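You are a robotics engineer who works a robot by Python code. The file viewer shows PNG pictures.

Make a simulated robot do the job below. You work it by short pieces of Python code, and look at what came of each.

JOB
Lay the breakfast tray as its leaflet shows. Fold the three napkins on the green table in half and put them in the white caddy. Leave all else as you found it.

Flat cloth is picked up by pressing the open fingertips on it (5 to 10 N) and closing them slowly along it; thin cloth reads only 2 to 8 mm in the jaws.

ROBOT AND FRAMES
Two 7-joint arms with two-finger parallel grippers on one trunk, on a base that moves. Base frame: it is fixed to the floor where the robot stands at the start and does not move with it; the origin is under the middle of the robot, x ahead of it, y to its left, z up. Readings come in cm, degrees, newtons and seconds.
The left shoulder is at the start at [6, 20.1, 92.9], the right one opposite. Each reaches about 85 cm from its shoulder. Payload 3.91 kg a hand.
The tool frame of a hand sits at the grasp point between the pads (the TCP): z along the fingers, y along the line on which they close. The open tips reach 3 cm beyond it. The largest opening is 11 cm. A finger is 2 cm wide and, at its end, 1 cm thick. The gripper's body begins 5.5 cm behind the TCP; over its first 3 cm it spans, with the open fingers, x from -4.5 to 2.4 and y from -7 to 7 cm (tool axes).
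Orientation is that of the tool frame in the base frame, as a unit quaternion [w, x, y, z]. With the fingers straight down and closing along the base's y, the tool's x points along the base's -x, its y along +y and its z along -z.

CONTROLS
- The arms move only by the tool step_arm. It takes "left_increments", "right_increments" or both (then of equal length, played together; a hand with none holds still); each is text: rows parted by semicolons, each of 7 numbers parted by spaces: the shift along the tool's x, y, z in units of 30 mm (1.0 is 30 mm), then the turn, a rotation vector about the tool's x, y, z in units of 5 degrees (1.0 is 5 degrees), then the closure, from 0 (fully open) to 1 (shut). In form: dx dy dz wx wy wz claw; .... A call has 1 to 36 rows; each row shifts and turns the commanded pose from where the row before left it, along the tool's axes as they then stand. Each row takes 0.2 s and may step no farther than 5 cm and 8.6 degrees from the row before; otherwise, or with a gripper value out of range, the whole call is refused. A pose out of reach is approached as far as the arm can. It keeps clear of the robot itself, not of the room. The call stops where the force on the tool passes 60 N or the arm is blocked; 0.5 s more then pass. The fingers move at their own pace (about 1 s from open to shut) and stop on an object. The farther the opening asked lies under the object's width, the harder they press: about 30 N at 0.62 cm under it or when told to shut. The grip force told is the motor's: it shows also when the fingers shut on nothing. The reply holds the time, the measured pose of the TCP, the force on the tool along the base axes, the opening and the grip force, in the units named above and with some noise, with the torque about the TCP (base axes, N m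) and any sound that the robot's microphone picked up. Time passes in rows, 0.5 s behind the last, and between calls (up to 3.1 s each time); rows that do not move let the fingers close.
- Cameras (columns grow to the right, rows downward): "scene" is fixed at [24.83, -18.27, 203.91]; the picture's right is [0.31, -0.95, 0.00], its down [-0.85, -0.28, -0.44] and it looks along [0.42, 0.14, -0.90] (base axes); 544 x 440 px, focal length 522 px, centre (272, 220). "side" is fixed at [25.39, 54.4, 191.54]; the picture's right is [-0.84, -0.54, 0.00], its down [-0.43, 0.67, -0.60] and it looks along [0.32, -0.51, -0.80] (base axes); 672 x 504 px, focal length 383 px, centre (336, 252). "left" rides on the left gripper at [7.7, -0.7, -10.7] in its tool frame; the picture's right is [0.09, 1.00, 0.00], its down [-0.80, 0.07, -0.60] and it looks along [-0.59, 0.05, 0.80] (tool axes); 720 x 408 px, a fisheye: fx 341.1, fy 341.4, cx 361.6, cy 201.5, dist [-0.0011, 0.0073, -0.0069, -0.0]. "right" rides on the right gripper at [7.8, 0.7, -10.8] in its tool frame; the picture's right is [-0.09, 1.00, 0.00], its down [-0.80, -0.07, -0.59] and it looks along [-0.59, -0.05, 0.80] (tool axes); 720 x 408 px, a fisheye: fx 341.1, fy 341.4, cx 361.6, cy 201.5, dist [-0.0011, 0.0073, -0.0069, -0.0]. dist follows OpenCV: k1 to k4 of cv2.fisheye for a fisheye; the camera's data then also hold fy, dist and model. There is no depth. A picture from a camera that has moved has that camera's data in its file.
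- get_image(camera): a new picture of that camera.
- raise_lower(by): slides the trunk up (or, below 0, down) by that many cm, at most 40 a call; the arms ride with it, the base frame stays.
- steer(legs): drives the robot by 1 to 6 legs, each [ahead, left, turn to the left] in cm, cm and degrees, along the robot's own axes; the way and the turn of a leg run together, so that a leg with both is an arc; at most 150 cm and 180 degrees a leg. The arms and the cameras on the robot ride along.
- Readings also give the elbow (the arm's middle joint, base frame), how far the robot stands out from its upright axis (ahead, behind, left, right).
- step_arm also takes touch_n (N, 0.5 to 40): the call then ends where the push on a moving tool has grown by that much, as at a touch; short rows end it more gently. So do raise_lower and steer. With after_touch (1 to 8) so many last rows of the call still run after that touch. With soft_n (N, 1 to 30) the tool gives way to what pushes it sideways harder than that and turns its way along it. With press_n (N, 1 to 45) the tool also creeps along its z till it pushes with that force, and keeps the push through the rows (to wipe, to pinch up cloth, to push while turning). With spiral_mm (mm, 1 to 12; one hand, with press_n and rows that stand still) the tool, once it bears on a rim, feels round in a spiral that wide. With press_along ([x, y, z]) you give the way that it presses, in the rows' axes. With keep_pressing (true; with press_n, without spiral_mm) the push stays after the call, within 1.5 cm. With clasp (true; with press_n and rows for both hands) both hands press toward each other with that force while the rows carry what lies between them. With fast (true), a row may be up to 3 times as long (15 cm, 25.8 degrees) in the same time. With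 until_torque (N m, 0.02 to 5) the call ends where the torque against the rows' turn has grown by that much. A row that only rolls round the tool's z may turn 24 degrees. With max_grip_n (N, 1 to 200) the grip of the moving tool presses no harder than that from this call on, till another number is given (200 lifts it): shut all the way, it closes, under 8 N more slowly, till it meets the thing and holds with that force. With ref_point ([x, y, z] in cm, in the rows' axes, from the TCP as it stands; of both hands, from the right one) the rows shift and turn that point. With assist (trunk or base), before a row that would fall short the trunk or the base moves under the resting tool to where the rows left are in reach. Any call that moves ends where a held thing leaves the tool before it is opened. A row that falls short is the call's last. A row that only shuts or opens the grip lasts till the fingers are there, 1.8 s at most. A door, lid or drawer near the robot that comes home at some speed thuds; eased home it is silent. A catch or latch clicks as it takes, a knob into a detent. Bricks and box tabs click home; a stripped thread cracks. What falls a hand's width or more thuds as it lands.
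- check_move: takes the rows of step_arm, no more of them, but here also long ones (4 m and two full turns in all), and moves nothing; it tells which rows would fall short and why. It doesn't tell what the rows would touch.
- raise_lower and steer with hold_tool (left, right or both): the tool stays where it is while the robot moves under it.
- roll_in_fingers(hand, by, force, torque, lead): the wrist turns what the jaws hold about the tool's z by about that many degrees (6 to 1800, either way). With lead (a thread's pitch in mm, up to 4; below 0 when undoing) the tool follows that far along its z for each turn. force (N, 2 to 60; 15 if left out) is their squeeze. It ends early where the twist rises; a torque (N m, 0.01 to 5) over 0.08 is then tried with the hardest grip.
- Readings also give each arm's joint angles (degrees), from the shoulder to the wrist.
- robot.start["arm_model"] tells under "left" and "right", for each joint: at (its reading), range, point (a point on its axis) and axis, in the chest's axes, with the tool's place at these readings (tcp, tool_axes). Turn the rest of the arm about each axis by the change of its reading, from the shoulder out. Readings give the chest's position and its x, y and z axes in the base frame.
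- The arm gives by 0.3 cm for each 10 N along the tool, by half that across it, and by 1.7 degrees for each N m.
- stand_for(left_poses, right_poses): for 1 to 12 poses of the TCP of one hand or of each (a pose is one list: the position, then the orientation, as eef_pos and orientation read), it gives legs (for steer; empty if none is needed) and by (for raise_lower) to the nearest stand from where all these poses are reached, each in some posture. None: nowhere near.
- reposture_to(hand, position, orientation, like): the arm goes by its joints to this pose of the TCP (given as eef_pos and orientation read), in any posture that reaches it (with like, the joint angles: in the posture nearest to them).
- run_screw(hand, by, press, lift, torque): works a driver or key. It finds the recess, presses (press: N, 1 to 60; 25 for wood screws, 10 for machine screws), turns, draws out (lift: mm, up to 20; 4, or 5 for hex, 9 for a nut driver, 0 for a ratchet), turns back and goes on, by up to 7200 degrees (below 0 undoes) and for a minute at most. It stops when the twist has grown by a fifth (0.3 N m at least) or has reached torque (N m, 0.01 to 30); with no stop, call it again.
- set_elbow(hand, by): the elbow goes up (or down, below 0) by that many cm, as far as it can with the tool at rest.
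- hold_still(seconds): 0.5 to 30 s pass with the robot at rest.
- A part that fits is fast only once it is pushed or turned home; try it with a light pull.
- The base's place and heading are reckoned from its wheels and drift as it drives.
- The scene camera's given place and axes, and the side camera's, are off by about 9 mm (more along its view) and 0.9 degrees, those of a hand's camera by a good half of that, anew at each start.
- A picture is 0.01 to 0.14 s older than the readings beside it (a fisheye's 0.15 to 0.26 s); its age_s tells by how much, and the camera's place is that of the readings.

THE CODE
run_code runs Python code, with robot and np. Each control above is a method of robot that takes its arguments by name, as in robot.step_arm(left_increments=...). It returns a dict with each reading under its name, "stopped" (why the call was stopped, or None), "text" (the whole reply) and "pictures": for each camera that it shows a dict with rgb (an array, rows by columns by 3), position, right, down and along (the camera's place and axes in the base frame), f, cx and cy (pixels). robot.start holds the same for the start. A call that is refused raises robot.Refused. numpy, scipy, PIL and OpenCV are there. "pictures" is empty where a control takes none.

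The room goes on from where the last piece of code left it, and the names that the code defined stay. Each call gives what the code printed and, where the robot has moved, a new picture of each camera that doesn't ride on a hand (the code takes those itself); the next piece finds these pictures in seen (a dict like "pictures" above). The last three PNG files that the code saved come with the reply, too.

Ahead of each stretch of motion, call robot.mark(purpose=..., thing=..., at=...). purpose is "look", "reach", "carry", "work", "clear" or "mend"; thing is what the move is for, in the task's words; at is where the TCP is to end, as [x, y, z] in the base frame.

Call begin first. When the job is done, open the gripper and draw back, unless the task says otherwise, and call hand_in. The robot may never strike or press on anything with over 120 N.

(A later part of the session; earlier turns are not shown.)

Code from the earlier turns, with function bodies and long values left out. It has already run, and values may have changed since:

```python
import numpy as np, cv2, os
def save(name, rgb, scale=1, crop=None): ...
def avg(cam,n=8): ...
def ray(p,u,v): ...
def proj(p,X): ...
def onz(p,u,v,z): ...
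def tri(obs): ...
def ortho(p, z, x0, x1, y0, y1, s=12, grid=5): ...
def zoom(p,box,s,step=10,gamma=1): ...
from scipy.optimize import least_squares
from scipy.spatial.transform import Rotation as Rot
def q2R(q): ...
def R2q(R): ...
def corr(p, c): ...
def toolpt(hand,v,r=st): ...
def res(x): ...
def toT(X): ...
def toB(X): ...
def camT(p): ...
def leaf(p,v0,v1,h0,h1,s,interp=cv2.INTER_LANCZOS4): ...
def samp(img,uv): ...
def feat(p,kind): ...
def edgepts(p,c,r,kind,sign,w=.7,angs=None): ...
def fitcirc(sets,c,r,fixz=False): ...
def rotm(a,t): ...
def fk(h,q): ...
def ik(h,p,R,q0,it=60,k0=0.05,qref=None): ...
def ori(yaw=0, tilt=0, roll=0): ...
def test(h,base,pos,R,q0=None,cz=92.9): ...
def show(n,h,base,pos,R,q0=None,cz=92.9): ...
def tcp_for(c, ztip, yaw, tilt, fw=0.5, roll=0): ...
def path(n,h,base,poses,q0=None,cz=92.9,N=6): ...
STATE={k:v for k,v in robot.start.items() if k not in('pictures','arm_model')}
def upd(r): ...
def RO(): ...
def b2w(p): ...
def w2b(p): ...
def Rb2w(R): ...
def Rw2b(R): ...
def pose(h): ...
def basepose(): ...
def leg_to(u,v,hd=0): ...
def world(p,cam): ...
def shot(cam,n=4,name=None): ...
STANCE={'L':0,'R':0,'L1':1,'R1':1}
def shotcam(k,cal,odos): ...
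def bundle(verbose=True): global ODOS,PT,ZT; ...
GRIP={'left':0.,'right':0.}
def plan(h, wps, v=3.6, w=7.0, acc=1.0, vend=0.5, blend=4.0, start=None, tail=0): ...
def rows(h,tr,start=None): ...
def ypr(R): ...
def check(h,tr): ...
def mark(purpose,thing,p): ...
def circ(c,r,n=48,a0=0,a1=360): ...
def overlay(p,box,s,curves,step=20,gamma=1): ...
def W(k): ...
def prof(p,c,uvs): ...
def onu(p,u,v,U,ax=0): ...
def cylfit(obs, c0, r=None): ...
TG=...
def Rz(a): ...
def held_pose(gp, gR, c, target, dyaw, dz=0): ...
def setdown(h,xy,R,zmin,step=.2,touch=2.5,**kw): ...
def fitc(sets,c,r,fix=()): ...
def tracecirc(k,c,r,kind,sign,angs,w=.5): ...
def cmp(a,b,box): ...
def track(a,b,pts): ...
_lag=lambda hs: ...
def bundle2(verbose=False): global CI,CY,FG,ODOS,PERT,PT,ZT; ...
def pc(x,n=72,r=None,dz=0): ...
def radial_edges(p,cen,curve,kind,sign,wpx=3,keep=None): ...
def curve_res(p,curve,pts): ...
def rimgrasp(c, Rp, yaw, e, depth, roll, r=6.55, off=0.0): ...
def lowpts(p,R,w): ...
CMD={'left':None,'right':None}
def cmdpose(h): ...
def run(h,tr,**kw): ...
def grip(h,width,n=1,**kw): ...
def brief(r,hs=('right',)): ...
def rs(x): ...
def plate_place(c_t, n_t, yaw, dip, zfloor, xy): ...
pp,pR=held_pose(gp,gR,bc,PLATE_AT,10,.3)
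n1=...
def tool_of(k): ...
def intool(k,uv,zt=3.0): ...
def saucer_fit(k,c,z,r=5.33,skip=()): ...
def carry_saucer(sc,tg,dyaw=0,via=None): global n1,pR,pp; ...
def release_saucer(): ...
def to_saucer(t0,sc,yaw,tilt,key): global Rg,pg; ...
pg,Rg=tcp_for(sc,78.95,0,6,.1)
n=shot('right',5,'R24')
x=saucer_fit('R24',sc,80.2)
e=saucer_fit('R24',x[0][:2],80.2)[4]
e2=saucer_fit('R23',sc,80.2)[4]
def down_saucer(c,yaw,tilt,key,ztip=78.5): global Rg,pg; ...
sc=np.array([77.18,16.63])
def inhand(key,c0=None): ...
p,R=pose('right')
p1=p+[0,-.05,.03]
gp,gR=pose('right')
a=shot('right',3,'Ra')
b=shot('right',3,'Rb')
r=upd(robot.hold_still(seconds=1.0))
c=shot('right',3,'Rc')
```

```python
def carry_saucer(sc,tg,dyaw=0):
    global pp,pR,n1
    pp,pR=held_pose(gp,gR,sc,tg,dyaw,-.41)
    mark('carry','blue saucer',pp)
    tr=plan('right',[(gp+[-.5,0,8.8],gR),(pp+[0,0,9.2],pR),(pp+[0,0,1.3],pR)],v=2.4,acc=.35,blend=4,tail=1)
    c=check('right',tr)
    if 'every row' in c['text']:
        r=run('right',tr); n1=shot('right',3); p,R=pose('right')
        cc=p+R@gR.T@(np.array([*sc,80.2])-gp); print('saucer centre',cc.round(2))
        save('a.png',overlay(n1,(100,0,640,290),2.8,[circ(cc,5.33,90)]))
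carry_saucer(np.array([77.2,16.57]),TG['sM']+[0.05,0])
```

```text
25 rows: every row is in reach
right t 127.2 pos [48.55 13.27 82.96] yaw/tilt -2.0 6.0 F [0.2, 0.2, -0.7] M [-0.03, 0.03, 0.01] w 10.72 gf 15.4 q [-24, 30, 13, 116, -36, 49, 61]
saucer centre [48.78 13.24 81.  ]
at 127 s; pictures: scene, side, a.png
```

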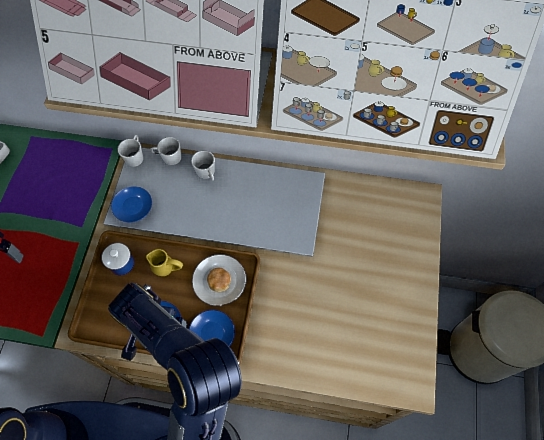

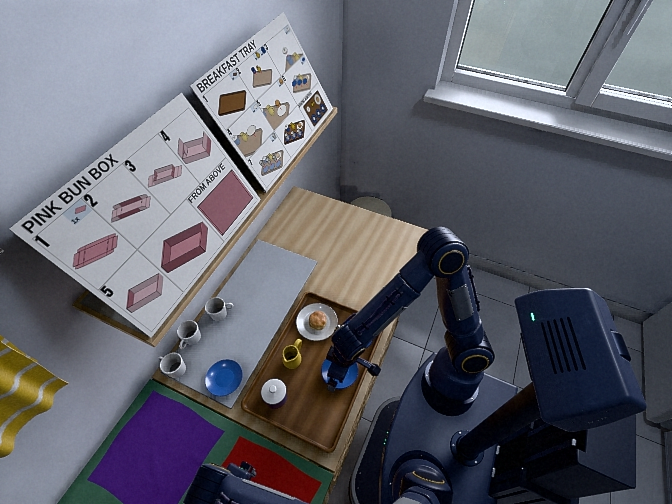

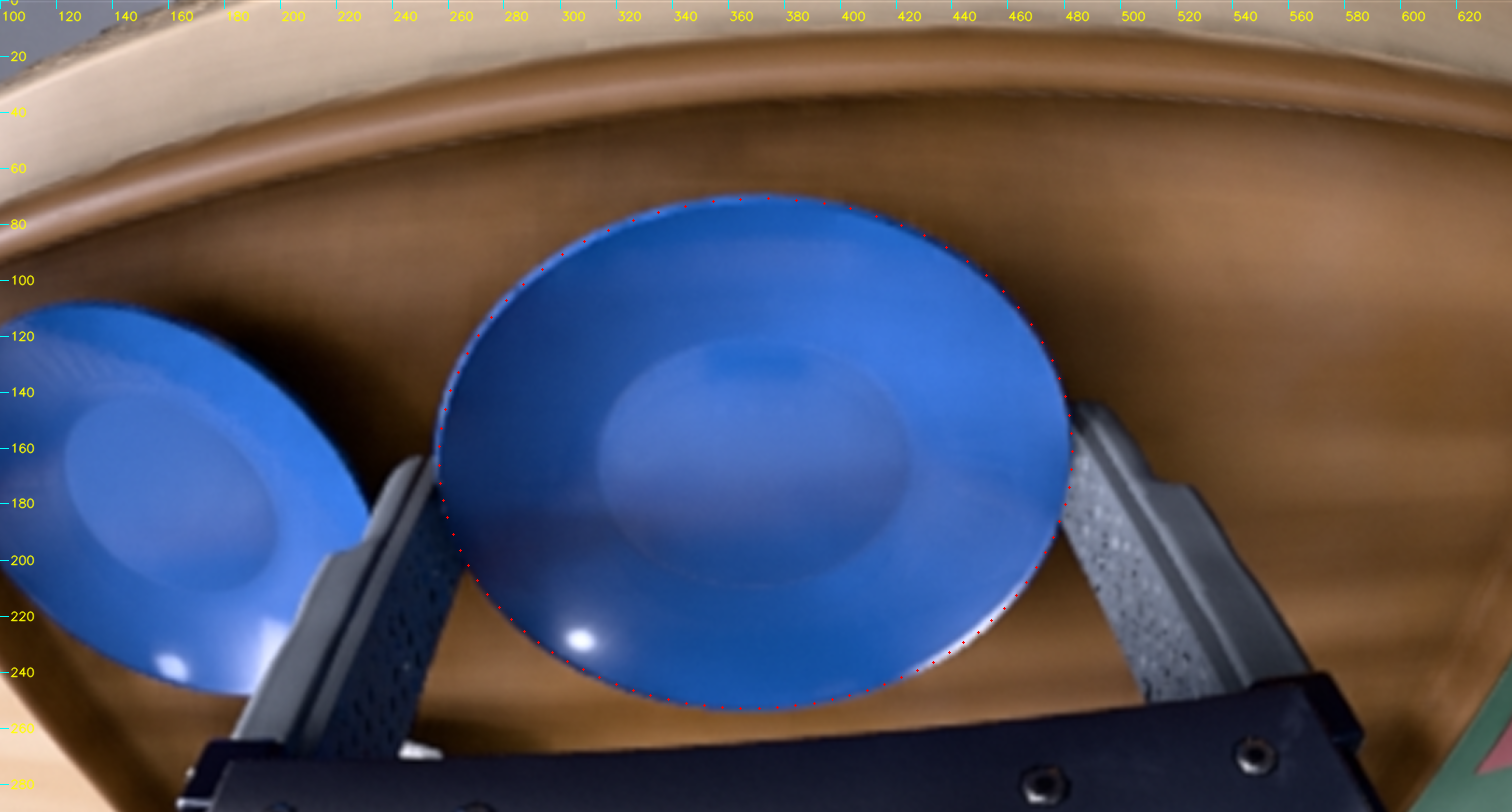

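```python
def run2(tl,tr,**kw):
    n=max(len(tl),len(tr)); tl=tl+[tl[-1]]*(n-len(tl)); tr=tr+[tr[-1]]*(n-len(tr)); r=None
    while tl:
        k=len(tl) if len(tl)<=36 else int(np.ceil(len(tl)/np.ceil(len(tl)/36)))
        r=upd(robot.step_arm(left_increments=rows('left',tl[:k],cmdpose('left')),right_increments=rows('right',tr[:k],cmdpose('right')),**kw))
        for h,t in(('left',tl),('right',tr)):
            GRIP[h]=t[k-1][2]; CMD[h]=None if (r['stopped'] or 'press_n' in kw or 'soft_n' in kw) else (w2b(t[k-1][0]),Rw2b(t[k-1][1]))
        tl=tl[k:]; tr=tr[k:]; brief(r,('left','right'))
        if r['stopped']: break
    return r
def check2(tl,tr):
    n=max(len(tl),len(tr)); tl=tl+[tl[-1]]*(n-len(tl)); tr=tr+[tr[-1]]*(n-len(tr))
    idx=range(n) if n<=36 else np.linspace(0,n-1,36).round().astype(int)
    r=robot.check_move(left_increments=rows('left',[tl[i] for i in idx]),right_increments=rows('right',[tr[i] for i in idx])); print(n,'rows:',r['text']); return 'every row' in r['text']
t0=release_saucer()
trR=t0+plan('right',[(t0[-1][0]+[0,0,10],t0[-1][1]),(np.array([68,4,96]),ori(8,35),8.2)],start=t0[-1][:2],blend=4)
sc=np.array([78.88,28.83]); pg,Rg=tcp_for(sc,79.15,0,5,.1)
trL=plan('left',[(pg+[-1.5,2,10],Rg),(pg+[0,0,2.4],Rg)],blend=4,tail=2,v=3.2)
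trL=[(*pose('left'),0.)]*2+trL
if check2(trL,trR):
    mark('reach','blue saucer',pg); r=run2(trL,trR)
    n=shot('left',5,'L2'); STANCE['L2']=1
    x=saucer_fit('L2',sc,80.2); print(x[:4]); print(saucer_fit('L2',x[0][:2],80.2)[:2],saucer_fit('L2',x[0][:2],80.0)[:2])
    for uv in [(245.3,135.3),(248.2,167),(467,152.3),(457,183)]: print(uv,intool('L2',uv).round(3))
    save('a.png',overlay(n,(150,0,570,280),3.6,[circ([*sc,80.2],5.33,90)]))
    save('b.png',np.hstack([zoom(n,(215,110,285,215),9,10),zoom(n,(435,110,505,215),9,10)]))
```

```text
right t 129.4 pos [48.56 13.25 81.74] yaw/tilt -2.0 5.9 F [0.4, 0.2, -1.0] M [-0.03, 0.06, 0.01] w 10.72 gf 14.1 q [-24, 31, 12, 116, -37, 46, 62]
  >> ["stopped in row 8 (right hand): the force on the tool changed by as much as was asked; the commanded pose now lies on the row's line, as far along as the tool got"]
[-0.02446449 -0.03352011 -0.01      ]
right t 130.1 pos [48.53 13.28 81.73] yaw/tilt -1.2 6.4 F [0.1, 0.1, 0.3] M [-0.01, 0.0, 0.0] w 10.99 gf 0.1 q [-24, 31, 12, 117, -38, 46, 62]
  >> ['right_mean force: [0.52, -0.36, 0.71]']
20 rows: every row is in reach
left t 134.8 pos [78.69 28.84 84.75] yaw/tilt 1.3 4.8 F [-0.2, -0.3, -0.2] M [0.03, -0.02, 0.01] w 10.99 gf 0.1 q [-10, 60, 1, 44, -22, 76, 17]
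right t 134.8 pos [67.94  3.96 95.97] yaw/tilt 8.3 35.1 F [0.0, 0.1, 0.4] M [-0.01, 0.02, 0.0] w 8.21 gf 0.0 q [-11, 22, 9, 96, -42, 39, 31]
  >> ['left_mean force: [-0.05, -0.49, -0.11]', 'right_mean force: [-0.04, -0.04, 0.18]']
(array([78.8  , 28.963, 80.2  ,  5.36 ]), np.float64(0.024), array([78.817, 28.939, 80.2  ,  5.395]), np.float64(0.034))
(array([78.801, 28.962, 80.2  ,  5.361]), np.float64(0.025)) (array([78.921, 28.971, 80.   ,  5.429]), np.float64(0.021))
(245.3, 135.3) [ 0.916 -5.531  3.   ]
(248.2, 167) [-0.914 -5.537  3.   ]
(467, 152.3) [0.941 5.523 3.   ]
(457, 183) [-0.928  5.445  3.   ]
at 135 s; pictures: scene, side, a.png, b.png
```

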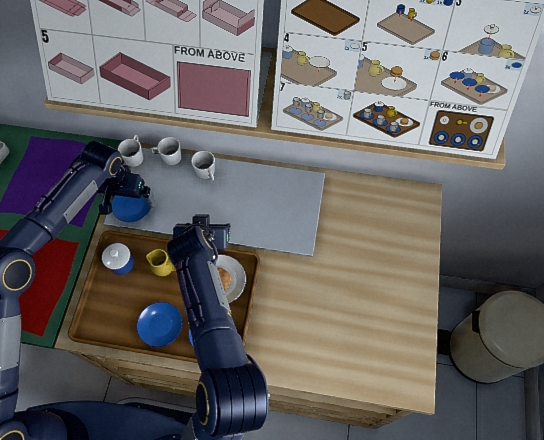

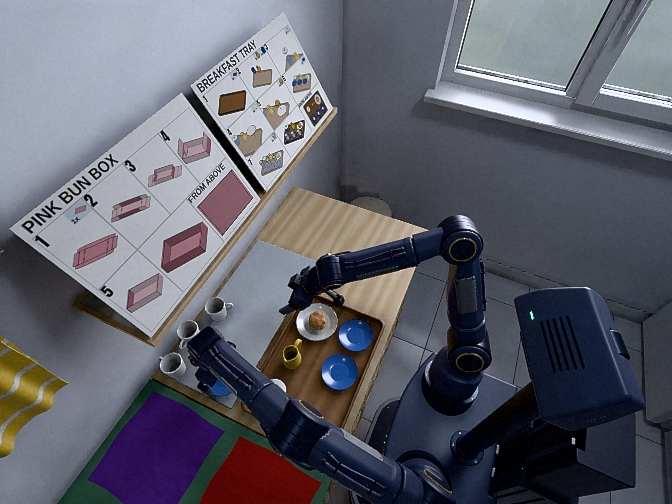

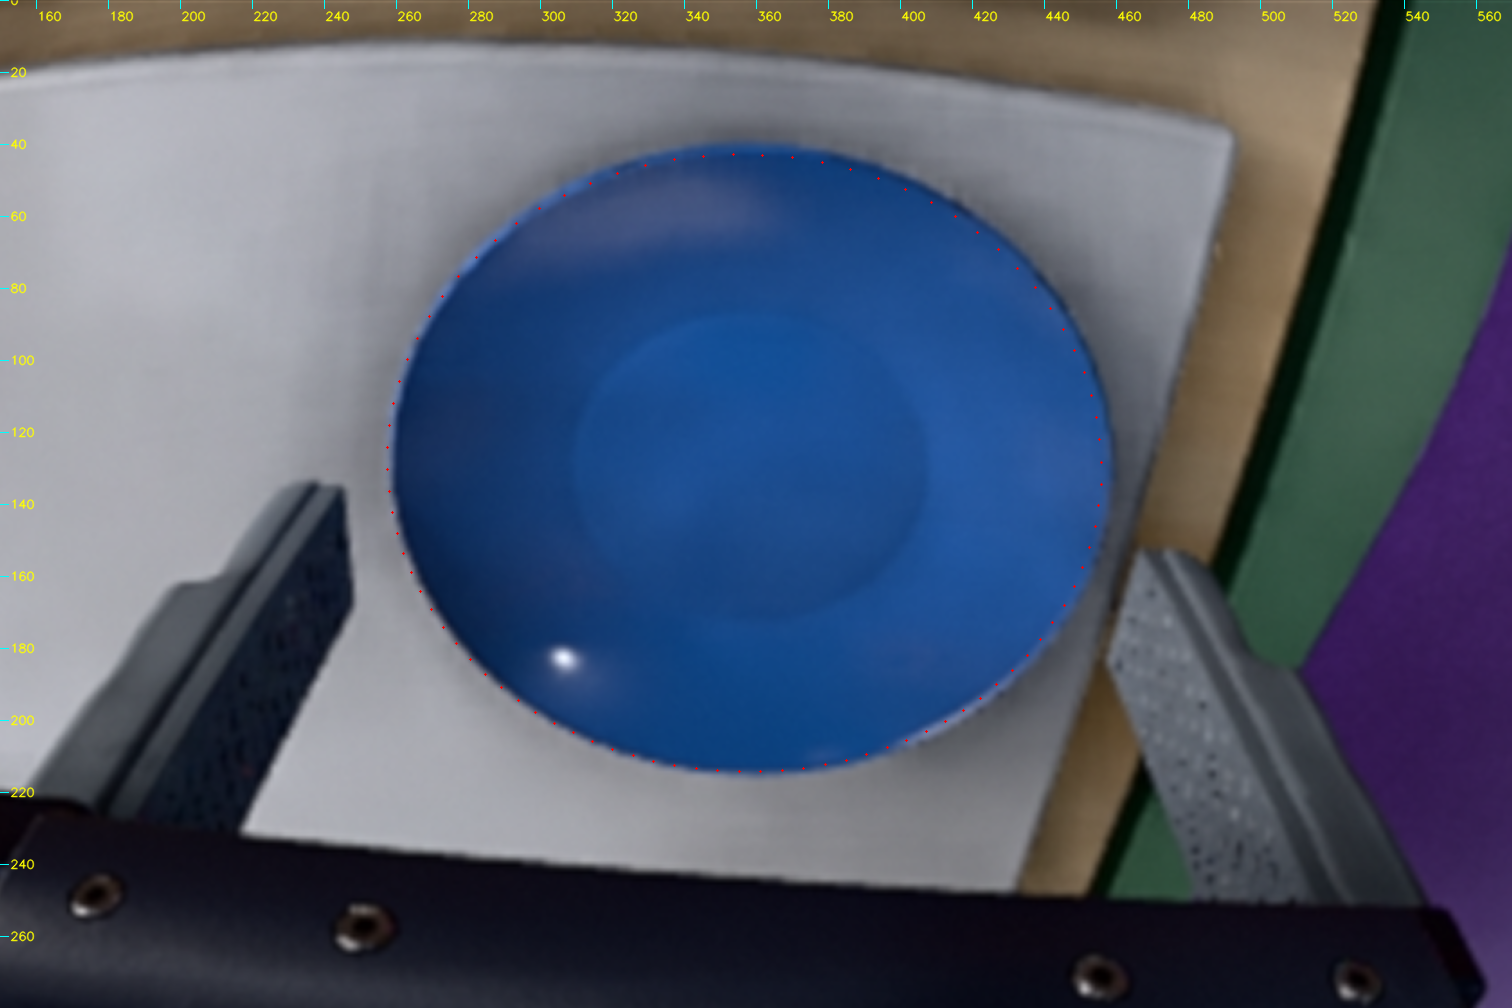

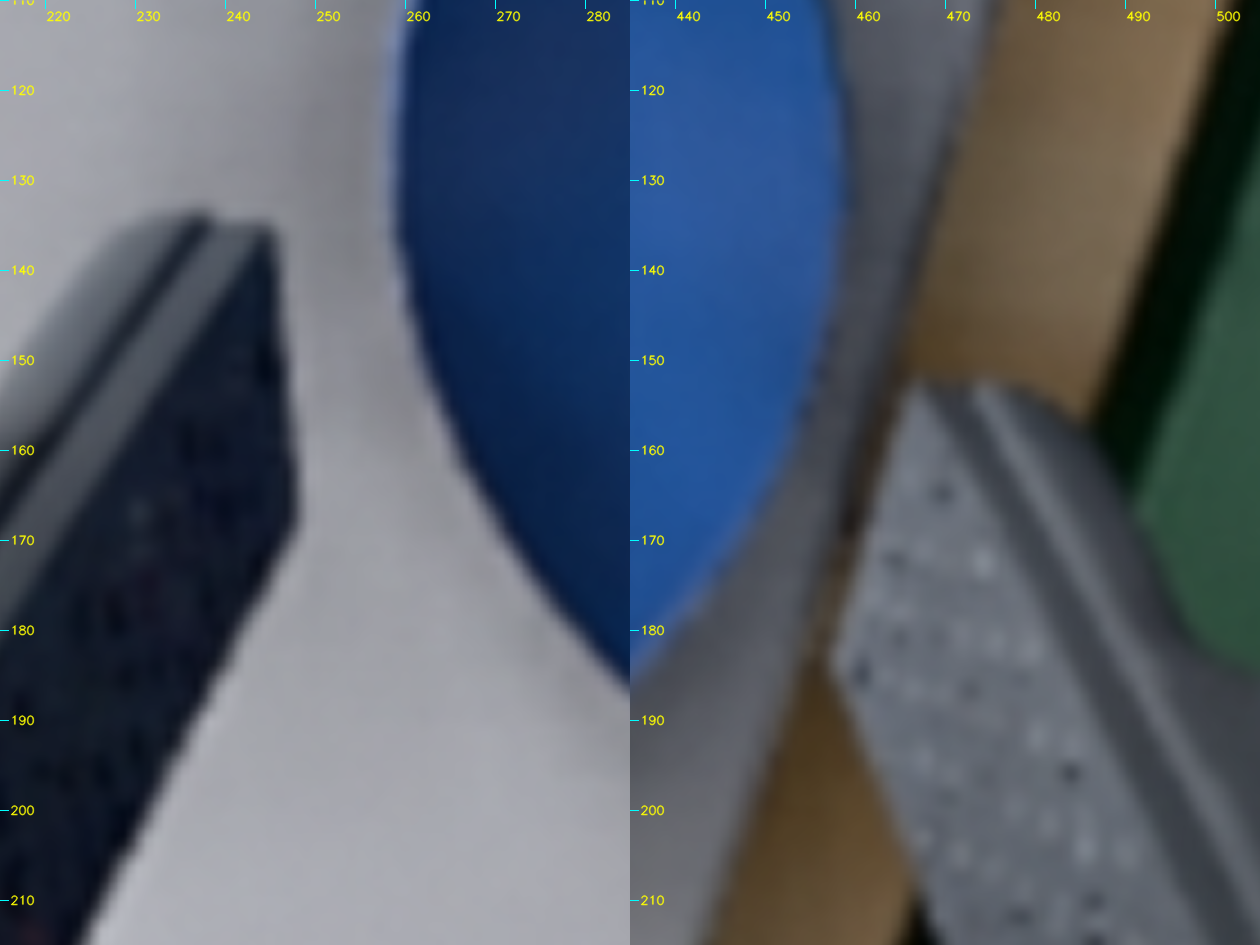

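```python
def down_saucer(h,c,yaw,tilt,key,ztip=78.8):
    global pg,Rg
    pg,Rg=tcp_for(c,ztip,yaw,tilt,.1); pg=pg+.02*Rg[:,1]; p,_=pose(h)
    zs=[p[2]-.15]+list(np.arange(p[2]-.5,pg[2]+.8,-.4))+list(np.arange(pg[2]+.6,pg[2]-.01,-.15))
    r=run(h,[(np.array([pg[0],pg[1],z]),Rg,0.) for z in zs],touch_n=2.5); print(pg)
    n=shot(h,3,key); STANCE[key]=1; y=inhand(key)
    save('a.png',overlay(n,(190,30,530,270),4.4,[circ([*c,80.2],5.33,90)]))
    return r,y
sc=np.array([78.78,28.96]); r,y=down_saucer('left',sc,0,5,'L3')
```

```text
left t 137.6 pos [78.63 28.9  82.1 ] yaw/tilt 1.3 4.8 F [0.1, -0.2, 0.0] M [0.02, 0.02, 0.01] w 10.99 gf 0.2 q [-10, 61, 0, 46, -22, 72, 17]
  >> ["stopped in row 11 (left hand): the force on the tool changed by as much as was asked; the commanded pose now lies on the row's line, as far along as the tool got"]
[78.61853277 28.98       81.78858409]
L3 centre in tool [ 0.01 -0.07  1.95] tilt [-0.1 -0.1] res 0.37
at 138 s; pictures: scene, side, a.png
```

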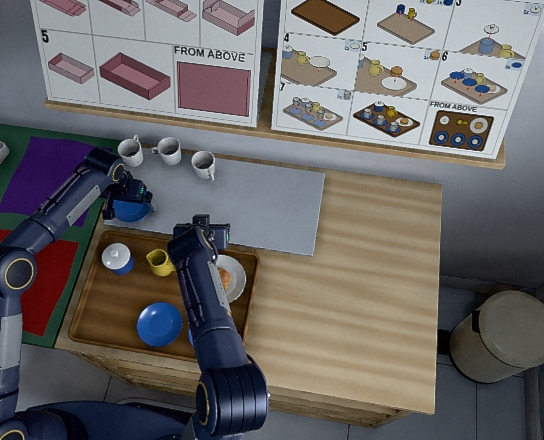

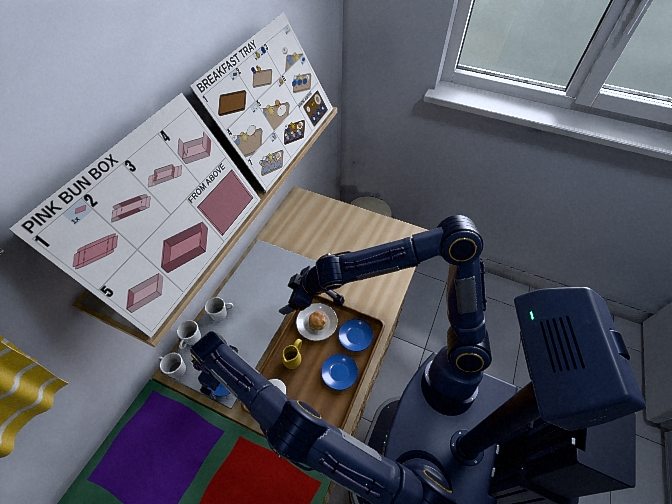

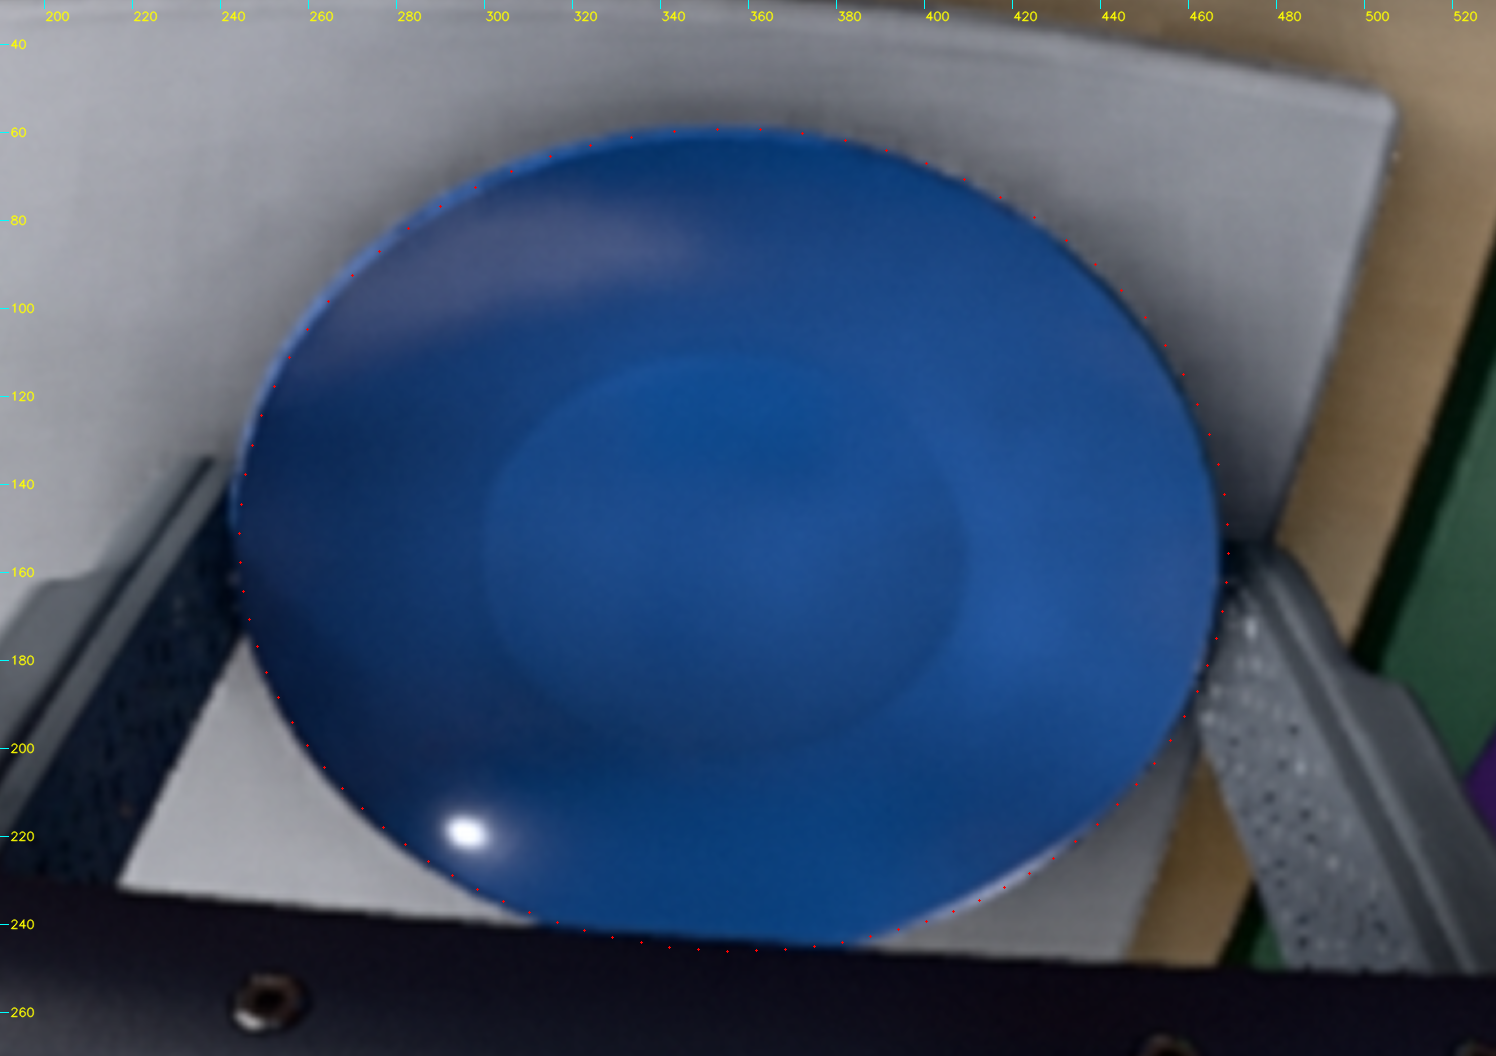

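```python
p,R=pose('left'); p1=p+[0,-.03,.04]
r=run('left',[(p1,R,1.)]*2,max_grip_n=14); gp,gR=pose('left')
sc=np.array([78.79,28.85])
pp,pR=held_pose(gp,gR,sc,TG['sL']+[.05,-.2],0,-.41)
mark('carry','blue saucer',pp)
tr=plan('left',[(gp+[-.5,0,9.2],gR),(pp+[0,0,9.6],pR),(pp+[0,0,1.3],pR)],v=2.4,acc=.3,blend=4,tail=1)
c=check('left',tr)
if 'every row' in c['text'] and 10.4<r['left_grip_width']<10.9:
    r=run('left',tr); n1=shot('left',3,'L4'); STANCE['L4']=1; inhand('L4'); p,R=pose('left')
    cc=p+R@gR.T@(np.array([*sc,80.2])-gp); print('saucer centre',cc.round(2))
    save('a.png',overlay(n1,(100,0,640,290),2.8,[circ(cc,5.33,90)]))
```

```text
left t 138.8 pos [78.58 28.9  82.15] yaw/tilt -0.3 5.1 F [0.3, -0.4, -0.1] M [0.04, 0.04, 0.0] w 10.72 gf 14.8 q [-10, 61, 0, 47, -22, 72, 17]
28 rows: every row is in reach
left t 144.6 pos [48.62 26.1  82.88] yaw/tilt -0.3 5.1 F [-0.1, -0.5, -1.1] M [0.05, 0.01, 0.0] w 10.72 gf 15.0 q [-26, 22, -1, 121, -29, 45, 48]
L4 centre in tool [ 0.04 -0.03  1.8 ] tilt [1.6 0.2] res 0.23
saucer centre [48.82 26.06 80.93]
at 145 s; pictures: scene, side, a.png
```

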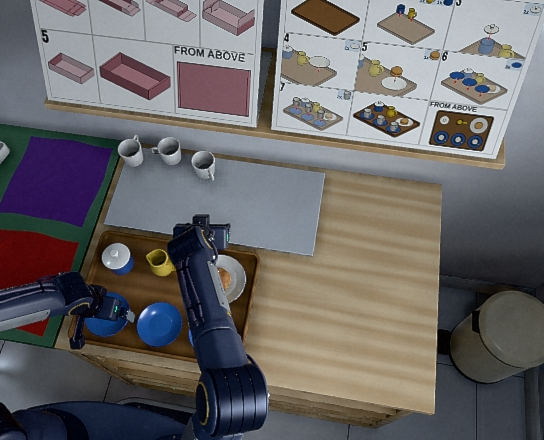

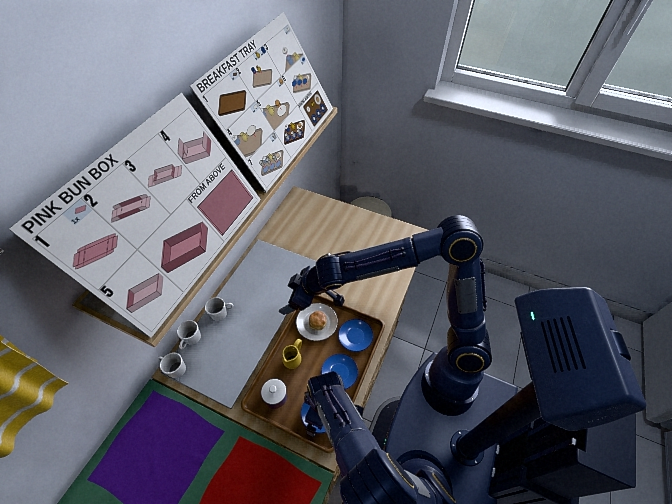

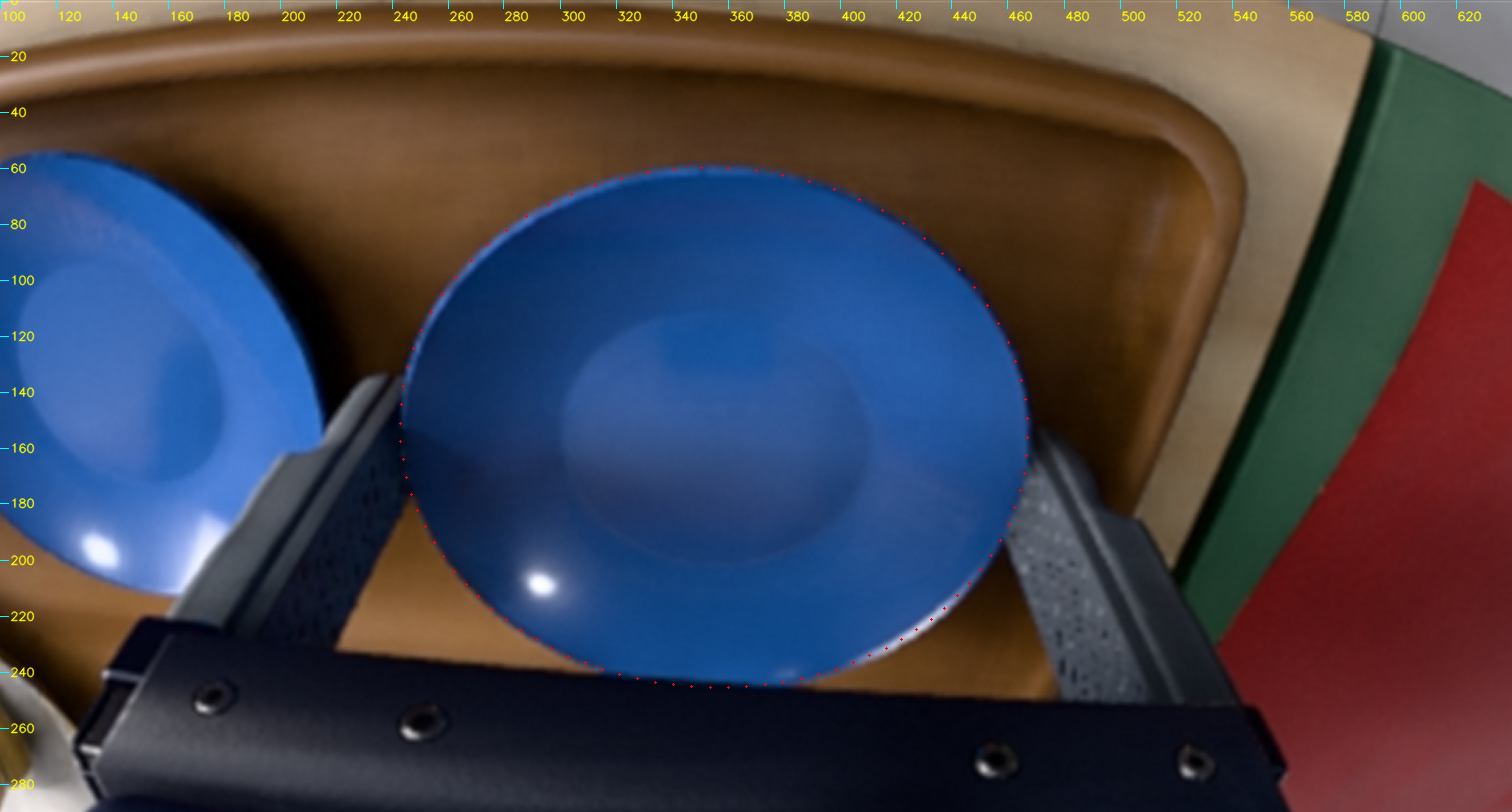

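```python
r=setdown('left',pp,pR,pp[2]-.4,touch=2.2); print(pose('left')[0]-pp)
Sx,Dx,R2,R10=W('S'),W('D'),W('R2'),W('R10')
CUP={1:np.array([93.53,32.51]),2:np.array([95.59,21.9]),3:np.array([92.66,11.69])}
def cupmodel(c,a,dz=0):
    d=np.array([np.cos(np.radians(a)),np.sin(np.radians(a))])
    pr=[(2.9,83.5),(3.8,83.6),(4.5,83.3),(4.9,82.7),(4.95,82),(4.75,81.3),(4.3,80.8),(3.5,80.7),(2.6,80.7)]
    h=np.array([[*(c+r_*d),z+dz] for r_,z in pr]); h=np.vstack([np.linspace(h[i],h[i+1],3) for i in range(len(h)-1)])
    return [circ([*c,84.65+dz],3.08),circ([*c,79.3+dz],2.5),h]
HA={1:-6,2:106,3:-148}
cvc=sum([cupmodel(CUP[i],HA[i]) for i in CUP],[])
save('a.png',np.vstack([overlay(Sx,(110,128,225,188),13,cvc,10),overlay(Dx,(135,290,250,385),13,cvc,10)[:, :1495]]))
save('b.png',overlay(R10,(510,130,720,260),7,cvc,10)); save('c.png',overlay(R2,(440,0,720,150),5,cvc,10))
```

```text
left t 146.6 pos [48.48 26.04 81.74] yaw/tilt -0.3 5.1 F [0.0, -0.2, -0.9] M [0.03, 0.0, 0.01] w 10.72 gf 14.5 q [-26, 24, -2, 122, -30, 42, 49]
  >> ["stopped in row 8 (left hand): the force on the tool changed by as much as was asked; the commanded pose now lies on the row's line, as far along as the tool got"]
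[-1.39209083e-01  7.55248444e-02 -1.42108547e-14]
at 147 s; pictures: scene, side, b.png, c.png
```

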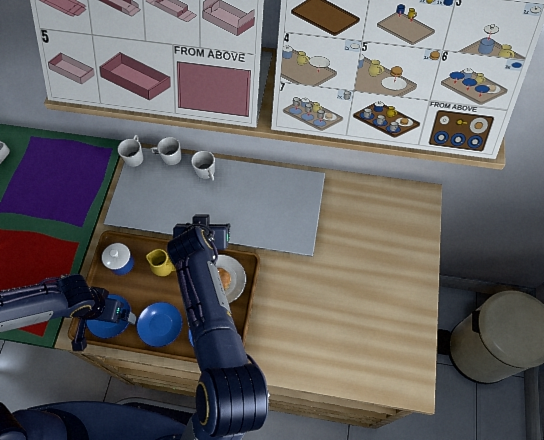

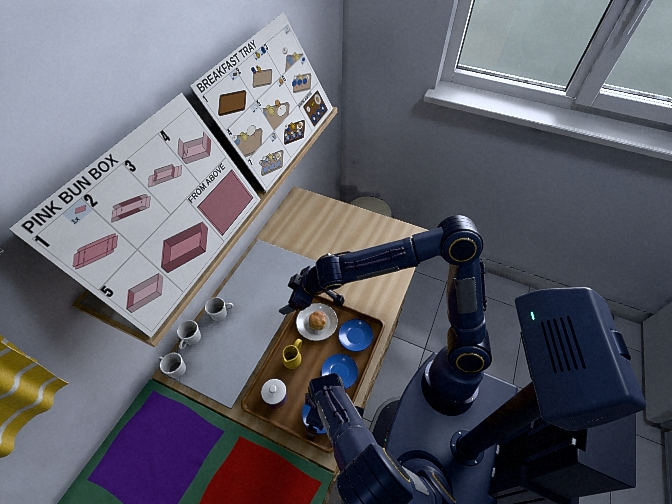

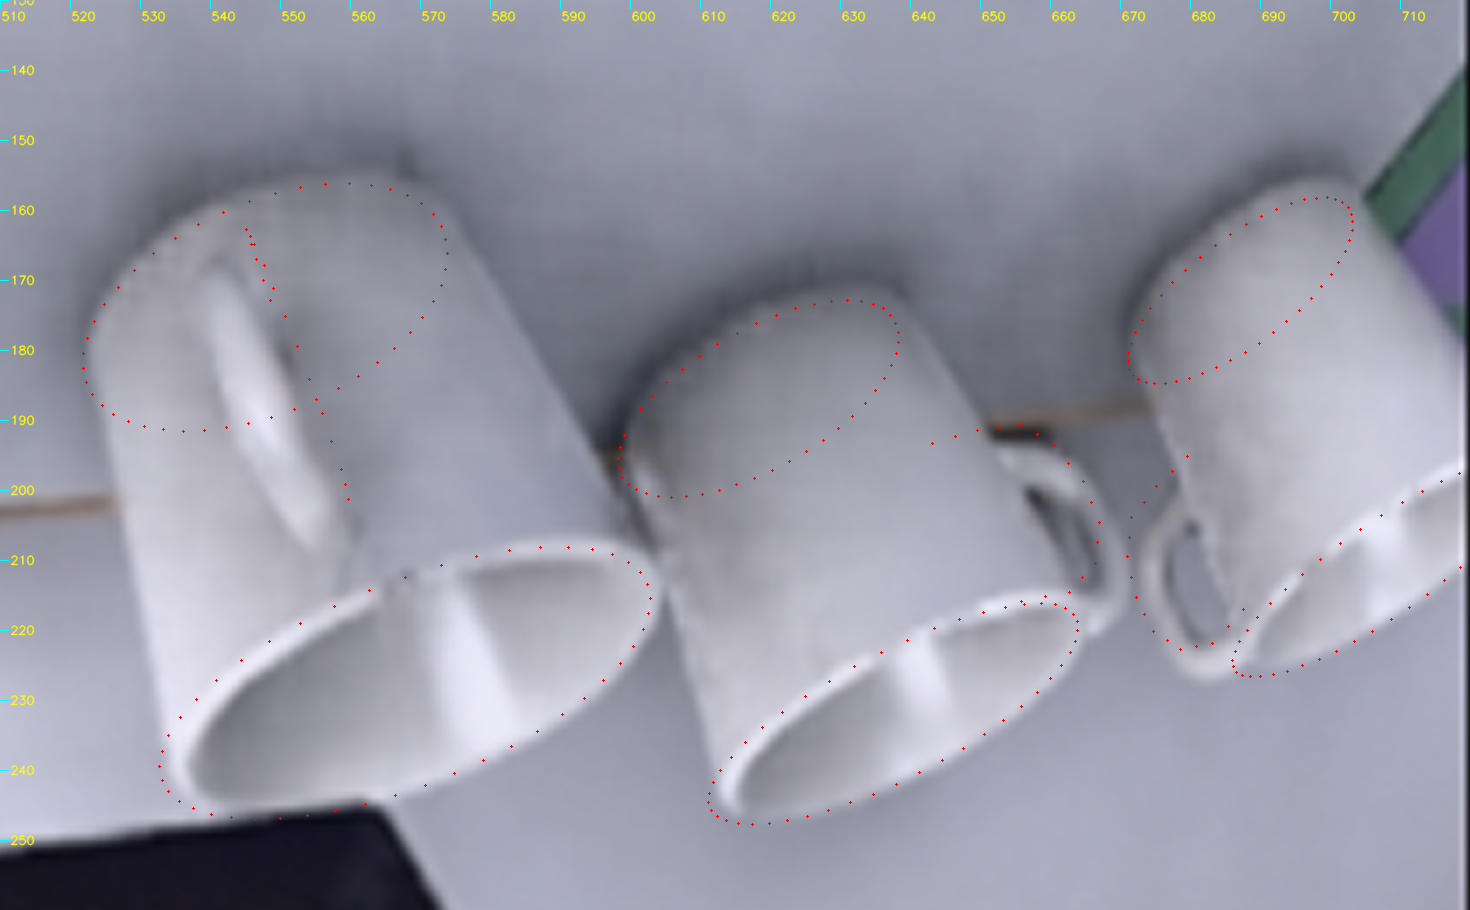

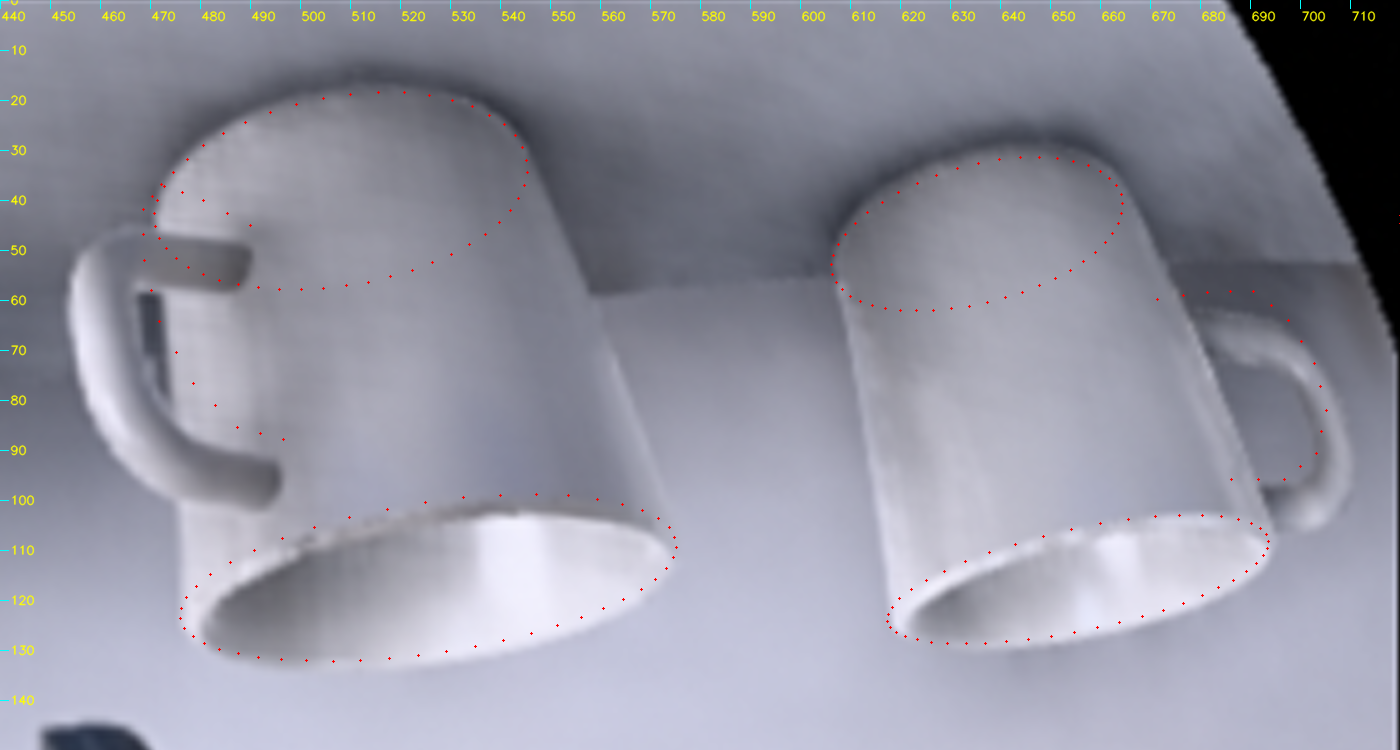

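```python
def handle(c,a,dz=0,n=3):
    d=np.array([np.cos(np.radians(a)),np.sin(np.radians(a))])
    pr=[(2.9,84.0),(3.8,84.05),(4.5,83.8),(4.9,83.2),(4.95,82.5),(4.75,81.8),(4.3,81.35),(3.5,81.2),(2.6,81.2)]
    h=np.array([[*(c+r_*d),z+dz] for r_,z in pr]); return np.vstack([np.linspace(h[i],h[i+1],n) for i in range(len(h)-1)])
def cupmodel(c,a,dz=0): return [circ([*c,84.65+dz],3.08),circ([*c,79.3+dz],2.5),handle(c,a,dz)]
HO={1:[('S',(135.5,136)),('S',(137,138.5)),('D',(159.3,357.3)),('R10',(675,212)),('R10',(680,224))],2:[('S',(152.3,149.8)),('S',(155,148)),('D',(180.7,345)),('D',(183,340.5)),('R10',(668.5,209)),('R10',(662,197.5)),('R2',(706.5,88)),('R2',(698,70))],3:[('S',(212.4,178)),('D',(232,304.8)),('D',(228,303.3)),('R10',(545,186)),('R10',(551,200)),('R2',(459,64)),('R2',(466,88))]}
for i in HO:
    f=lambda a:np.array([np.linalg.norm(proj(W(k),handle(CUP[i],a[0],0,25))-uv,axis=1).min()/(.5 if k in 'SD' else 1.2) for k,uv in HO[i]])
    al=np.arange(HA[i]-20,HA[i]+20,1.); cs_=[np.sum(f([a])**2) for a in al]; HA[i]=al[np.argmin(cs_)]; print(i,HA[i],f([HA[i]]).round(1))
cvc=sum([cupmodel(CUP[i],HA[i]) for i in CUP],[])
save('a.png',overlay(Sx,(110,128,225,188),13,cvc,10)); save('b.png',overlay(Dx,(150,290,240,385),11,cvc,10))
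```

```text
1 -2.0 [0.5 0.9 0.2 0.7 0.8]
2 103.0 [1.1 0.1 2.1 0.2 0.7 1.1 0.5 0.5]
3 -139.0 [0.3 0.2 0.1 1.1 0.7 0.8 2. ]
at 147 s; pictures: a.png, b.png
```

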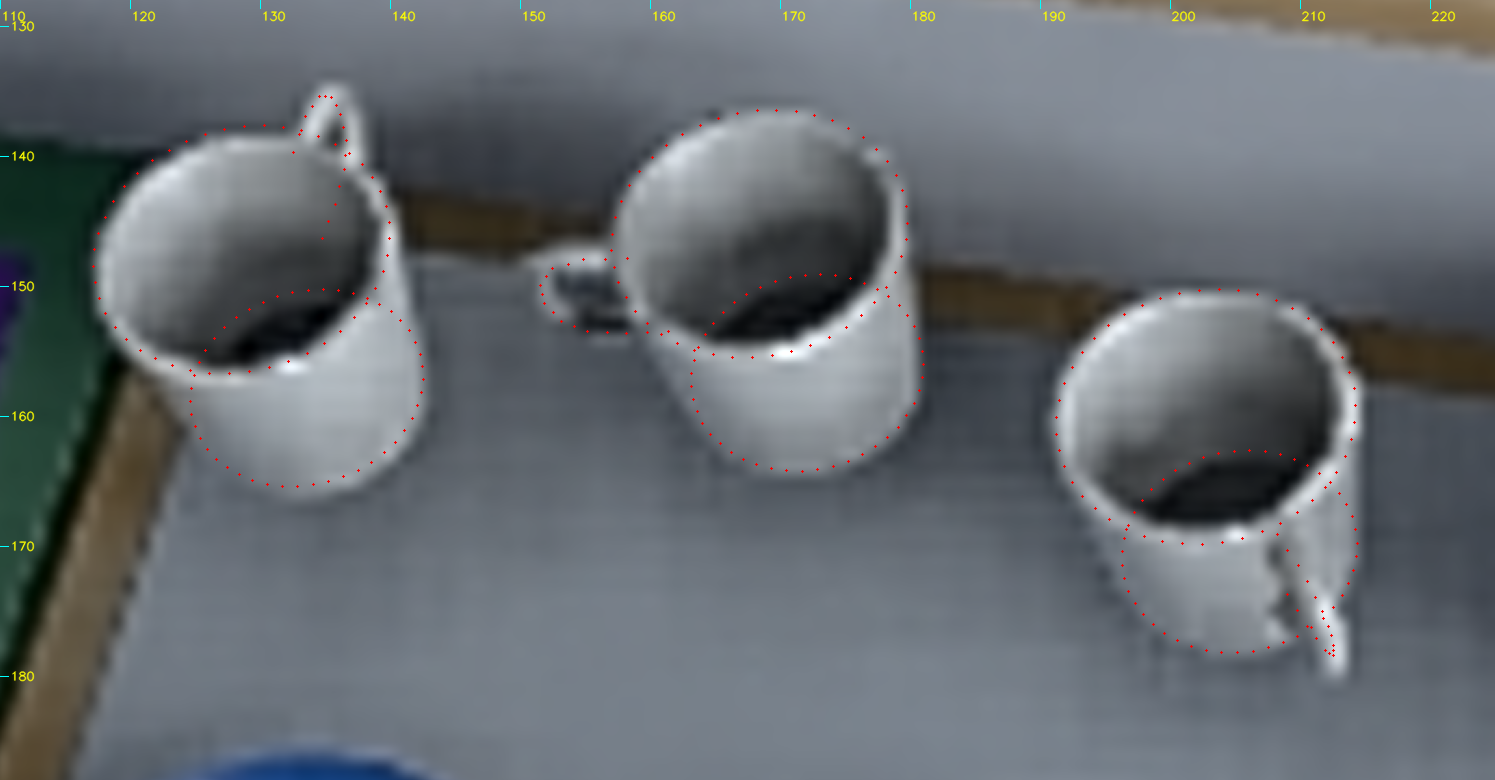

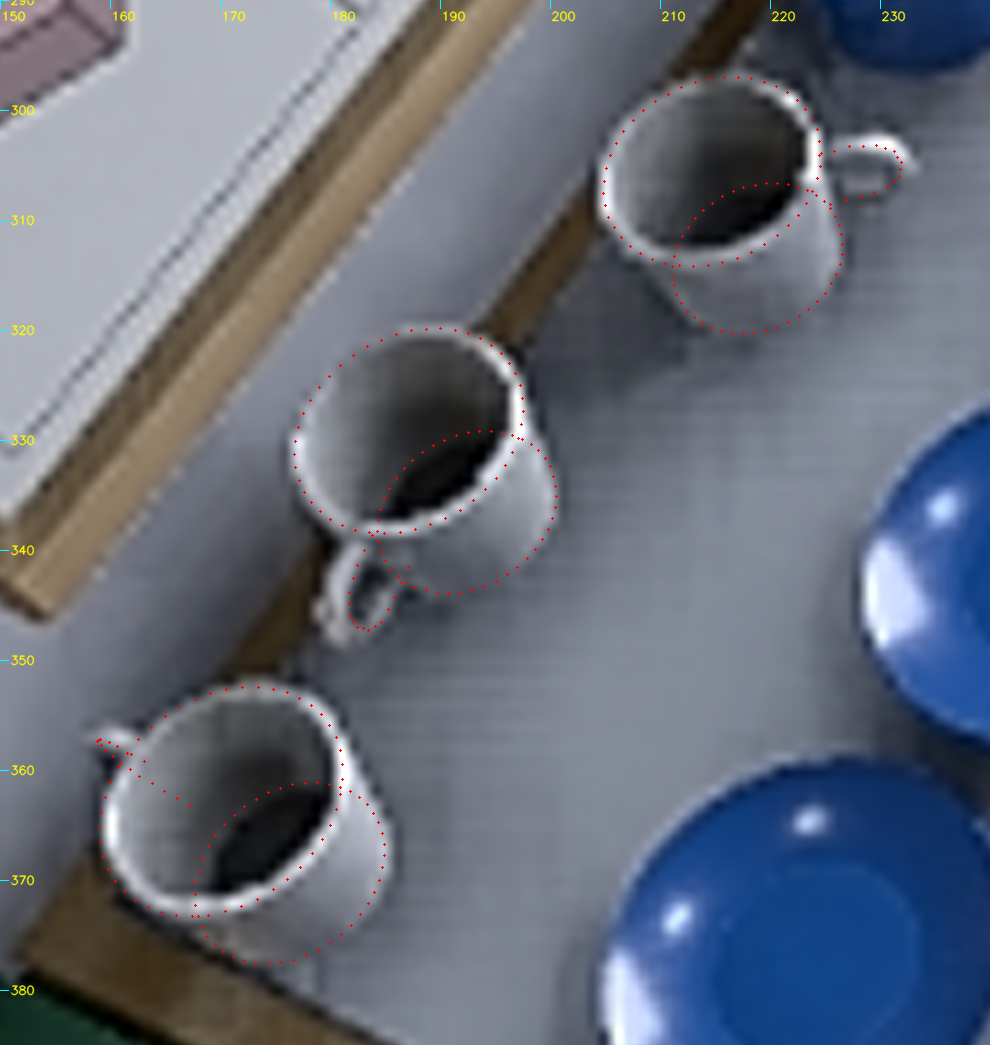

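```python
HA[2]=101
SAUC={'L':np.array([48.68,26.0]),'M':np.array([48.8,13.22]),'R':np.array([48.85,.45])}
def cupgrasp(c,yaw,tilt,zc=84.3,fw=1.2): return tcp_for(c,zc-fw/np.tan(np.radians(tilt)),yaw,tilt,fw)
def fingerclear(p,R,w,pts):
    q=(pts-p)@R; o=[]
    for s in(-1,1):
        for (y0,y1,z0,z1) in((w/2,w/2+1,.8,3),(w/2,w/2+1.7,-5.5,.8)):
            lo=np.array([-1,y0,z0]); hi=np.array([1,y1,z1]); qq=q*[1,s,1]
            o.append(np.linalg.norm(np.maximum(0,np.maximum(lo-qq,qq-hi)),axis=1).min())
    lo=np.array([-4.5,-6,-9]); hi=np.array([2.4,6,-5.5]); o.append(np.linalg.norm(np.maximum(0,np.maximum(lo-q,q-hi)),axis=1).min())
    return round(min(o),2)
def cupcarry(h,gp,gR,c,tg,dyaw,dz,start=None,via=None,hover=1.3):
    pp,pR=held_pose(gp,gR,c,tg,dyaw,dz); c=np.array(c); tg=np.array(tg)
    wps=[(gp+[-1.2,0,9.3],gR)]
    for f,g in (via or [(.35,.25),(.7,.62)]):
        a,b=held_pose(gp,gR,c,c+(tg-c)*f,dyaw*g,9.8); wps.append((a,b))
    wps+=[(pp+[0,0,8],pR),(pp+[0,0,hover],pR)]
    return plan(h,wps,v=3.0,w=6.5,acc=.5,blend=4,start=start,tail=2),pp,pR
def sim(h,tr,q=None,every=6):
    q=np.array(STATE[h+'_joint angles']) if q is None else q; b=basepose()
    for i,(a,Rr_,_) in enumerate(tr):
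        q,ep,er,P_=test(h,b,a,Rr_,q)
        if i%every==0 or i==len(tr)-1: print('   ',i,q.round(0),round(ep,1),'elb',P_[3].round(0),'wr',P_[5].round(0))
    return q
pg,Rg=cupgrasp(CUP[2],-29,54)
print('handle',[fingerclear(pg,Rg,w,handle(CUP[2],HA[2],0,8)) for w in (6,7.6)],'cup1',fingerclear(pg,Rg,7.6,circ([*CUP[1],84.65],3.1)))
p0,R0_=pose('left'); pre=pg-6.5*Rg[:,2]
t1=plan('left',[(p0+[0,0,11],R0_),(np.array([70,30,95]),ori(-15,35)),(pre+[0,0,1],Rg),(pg,Rg)])
t2,pp2,pR2=cupcarry('left',pg,Rg,CUP[2],SAUC['L'],140,.1,start=(pg,Rg))
check('left',t1+t2); q=sim('left',t1+t2)
```

```text
handle [np.float64(0.62), np.float64(1.07)] cup1 1.61
56 rows: left hand would fall short: row 29, 30, 31, 32 (row 29: the arm would meet the other arm; short by 2.9 cm and 11.0 degrees; another posture of the arm reaches the last pose; with assist the robot looks for a place from which the rows are in reach)
    0 [-27.  24.  -1. 120. -29.  44.  48.] 0.0 elb [ 30.  42. 124.] wr [ 47.  26. 103.]
    6 [-25.  18.  -0. 104. -28.  53.  32.] 0.0 elb [ 27.  45. 125.] wr [ 51.  29. 113.]
    12 [ -8.  37.   6.  80. -27.  27.   4.] 0.0 elb [ 38.  44. 119.] wr [ 65.  33. 108.]
    18 [ -0.  70.  23.  38. -24.  28. -21.] 0.0 elb [ 50.  41. 104.] wr [79. 31. 99.]
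    24 [ -4.  70.  22.  30. -23.  35. -22.] 0.0 elb [ 49.  39. 105.] wr [ 79.  31. 103.]
    30 [-44.  48. -37.  79. -34.  16.  49.] 0.0 elb [ 36.  29. 120.] wr [ 64.  23. 107.]
    36 [-73.  59. -61.  88. -27.  44.  85.] 0.0 elb [ 26.  18. 119.] wr [ 55.  13. 107.]
    42 [-78.  69. -68.  84. -11.  78. 101.] 0.0 elb [ 24.  13. 115.] wr [ 54.   8. 106.]
    48 [-78.  76. -74.  84.   4.  99. 114.] 0.0 elb [ 25.  10. 112.] wr [ 55.   9. 104.]
    54 [-76.  80. -70.  87.   7.  94. 119.] 0.0 elb [ 26.   9. 110.] wr [55.  9. 99.]
    55 [-76.  80. -70.  87.   7.  94. 119.] 0.0 elb [ 26.   9. 110.] wr [55.  9. 99.]
at 147 s; pictures: scene, side
```

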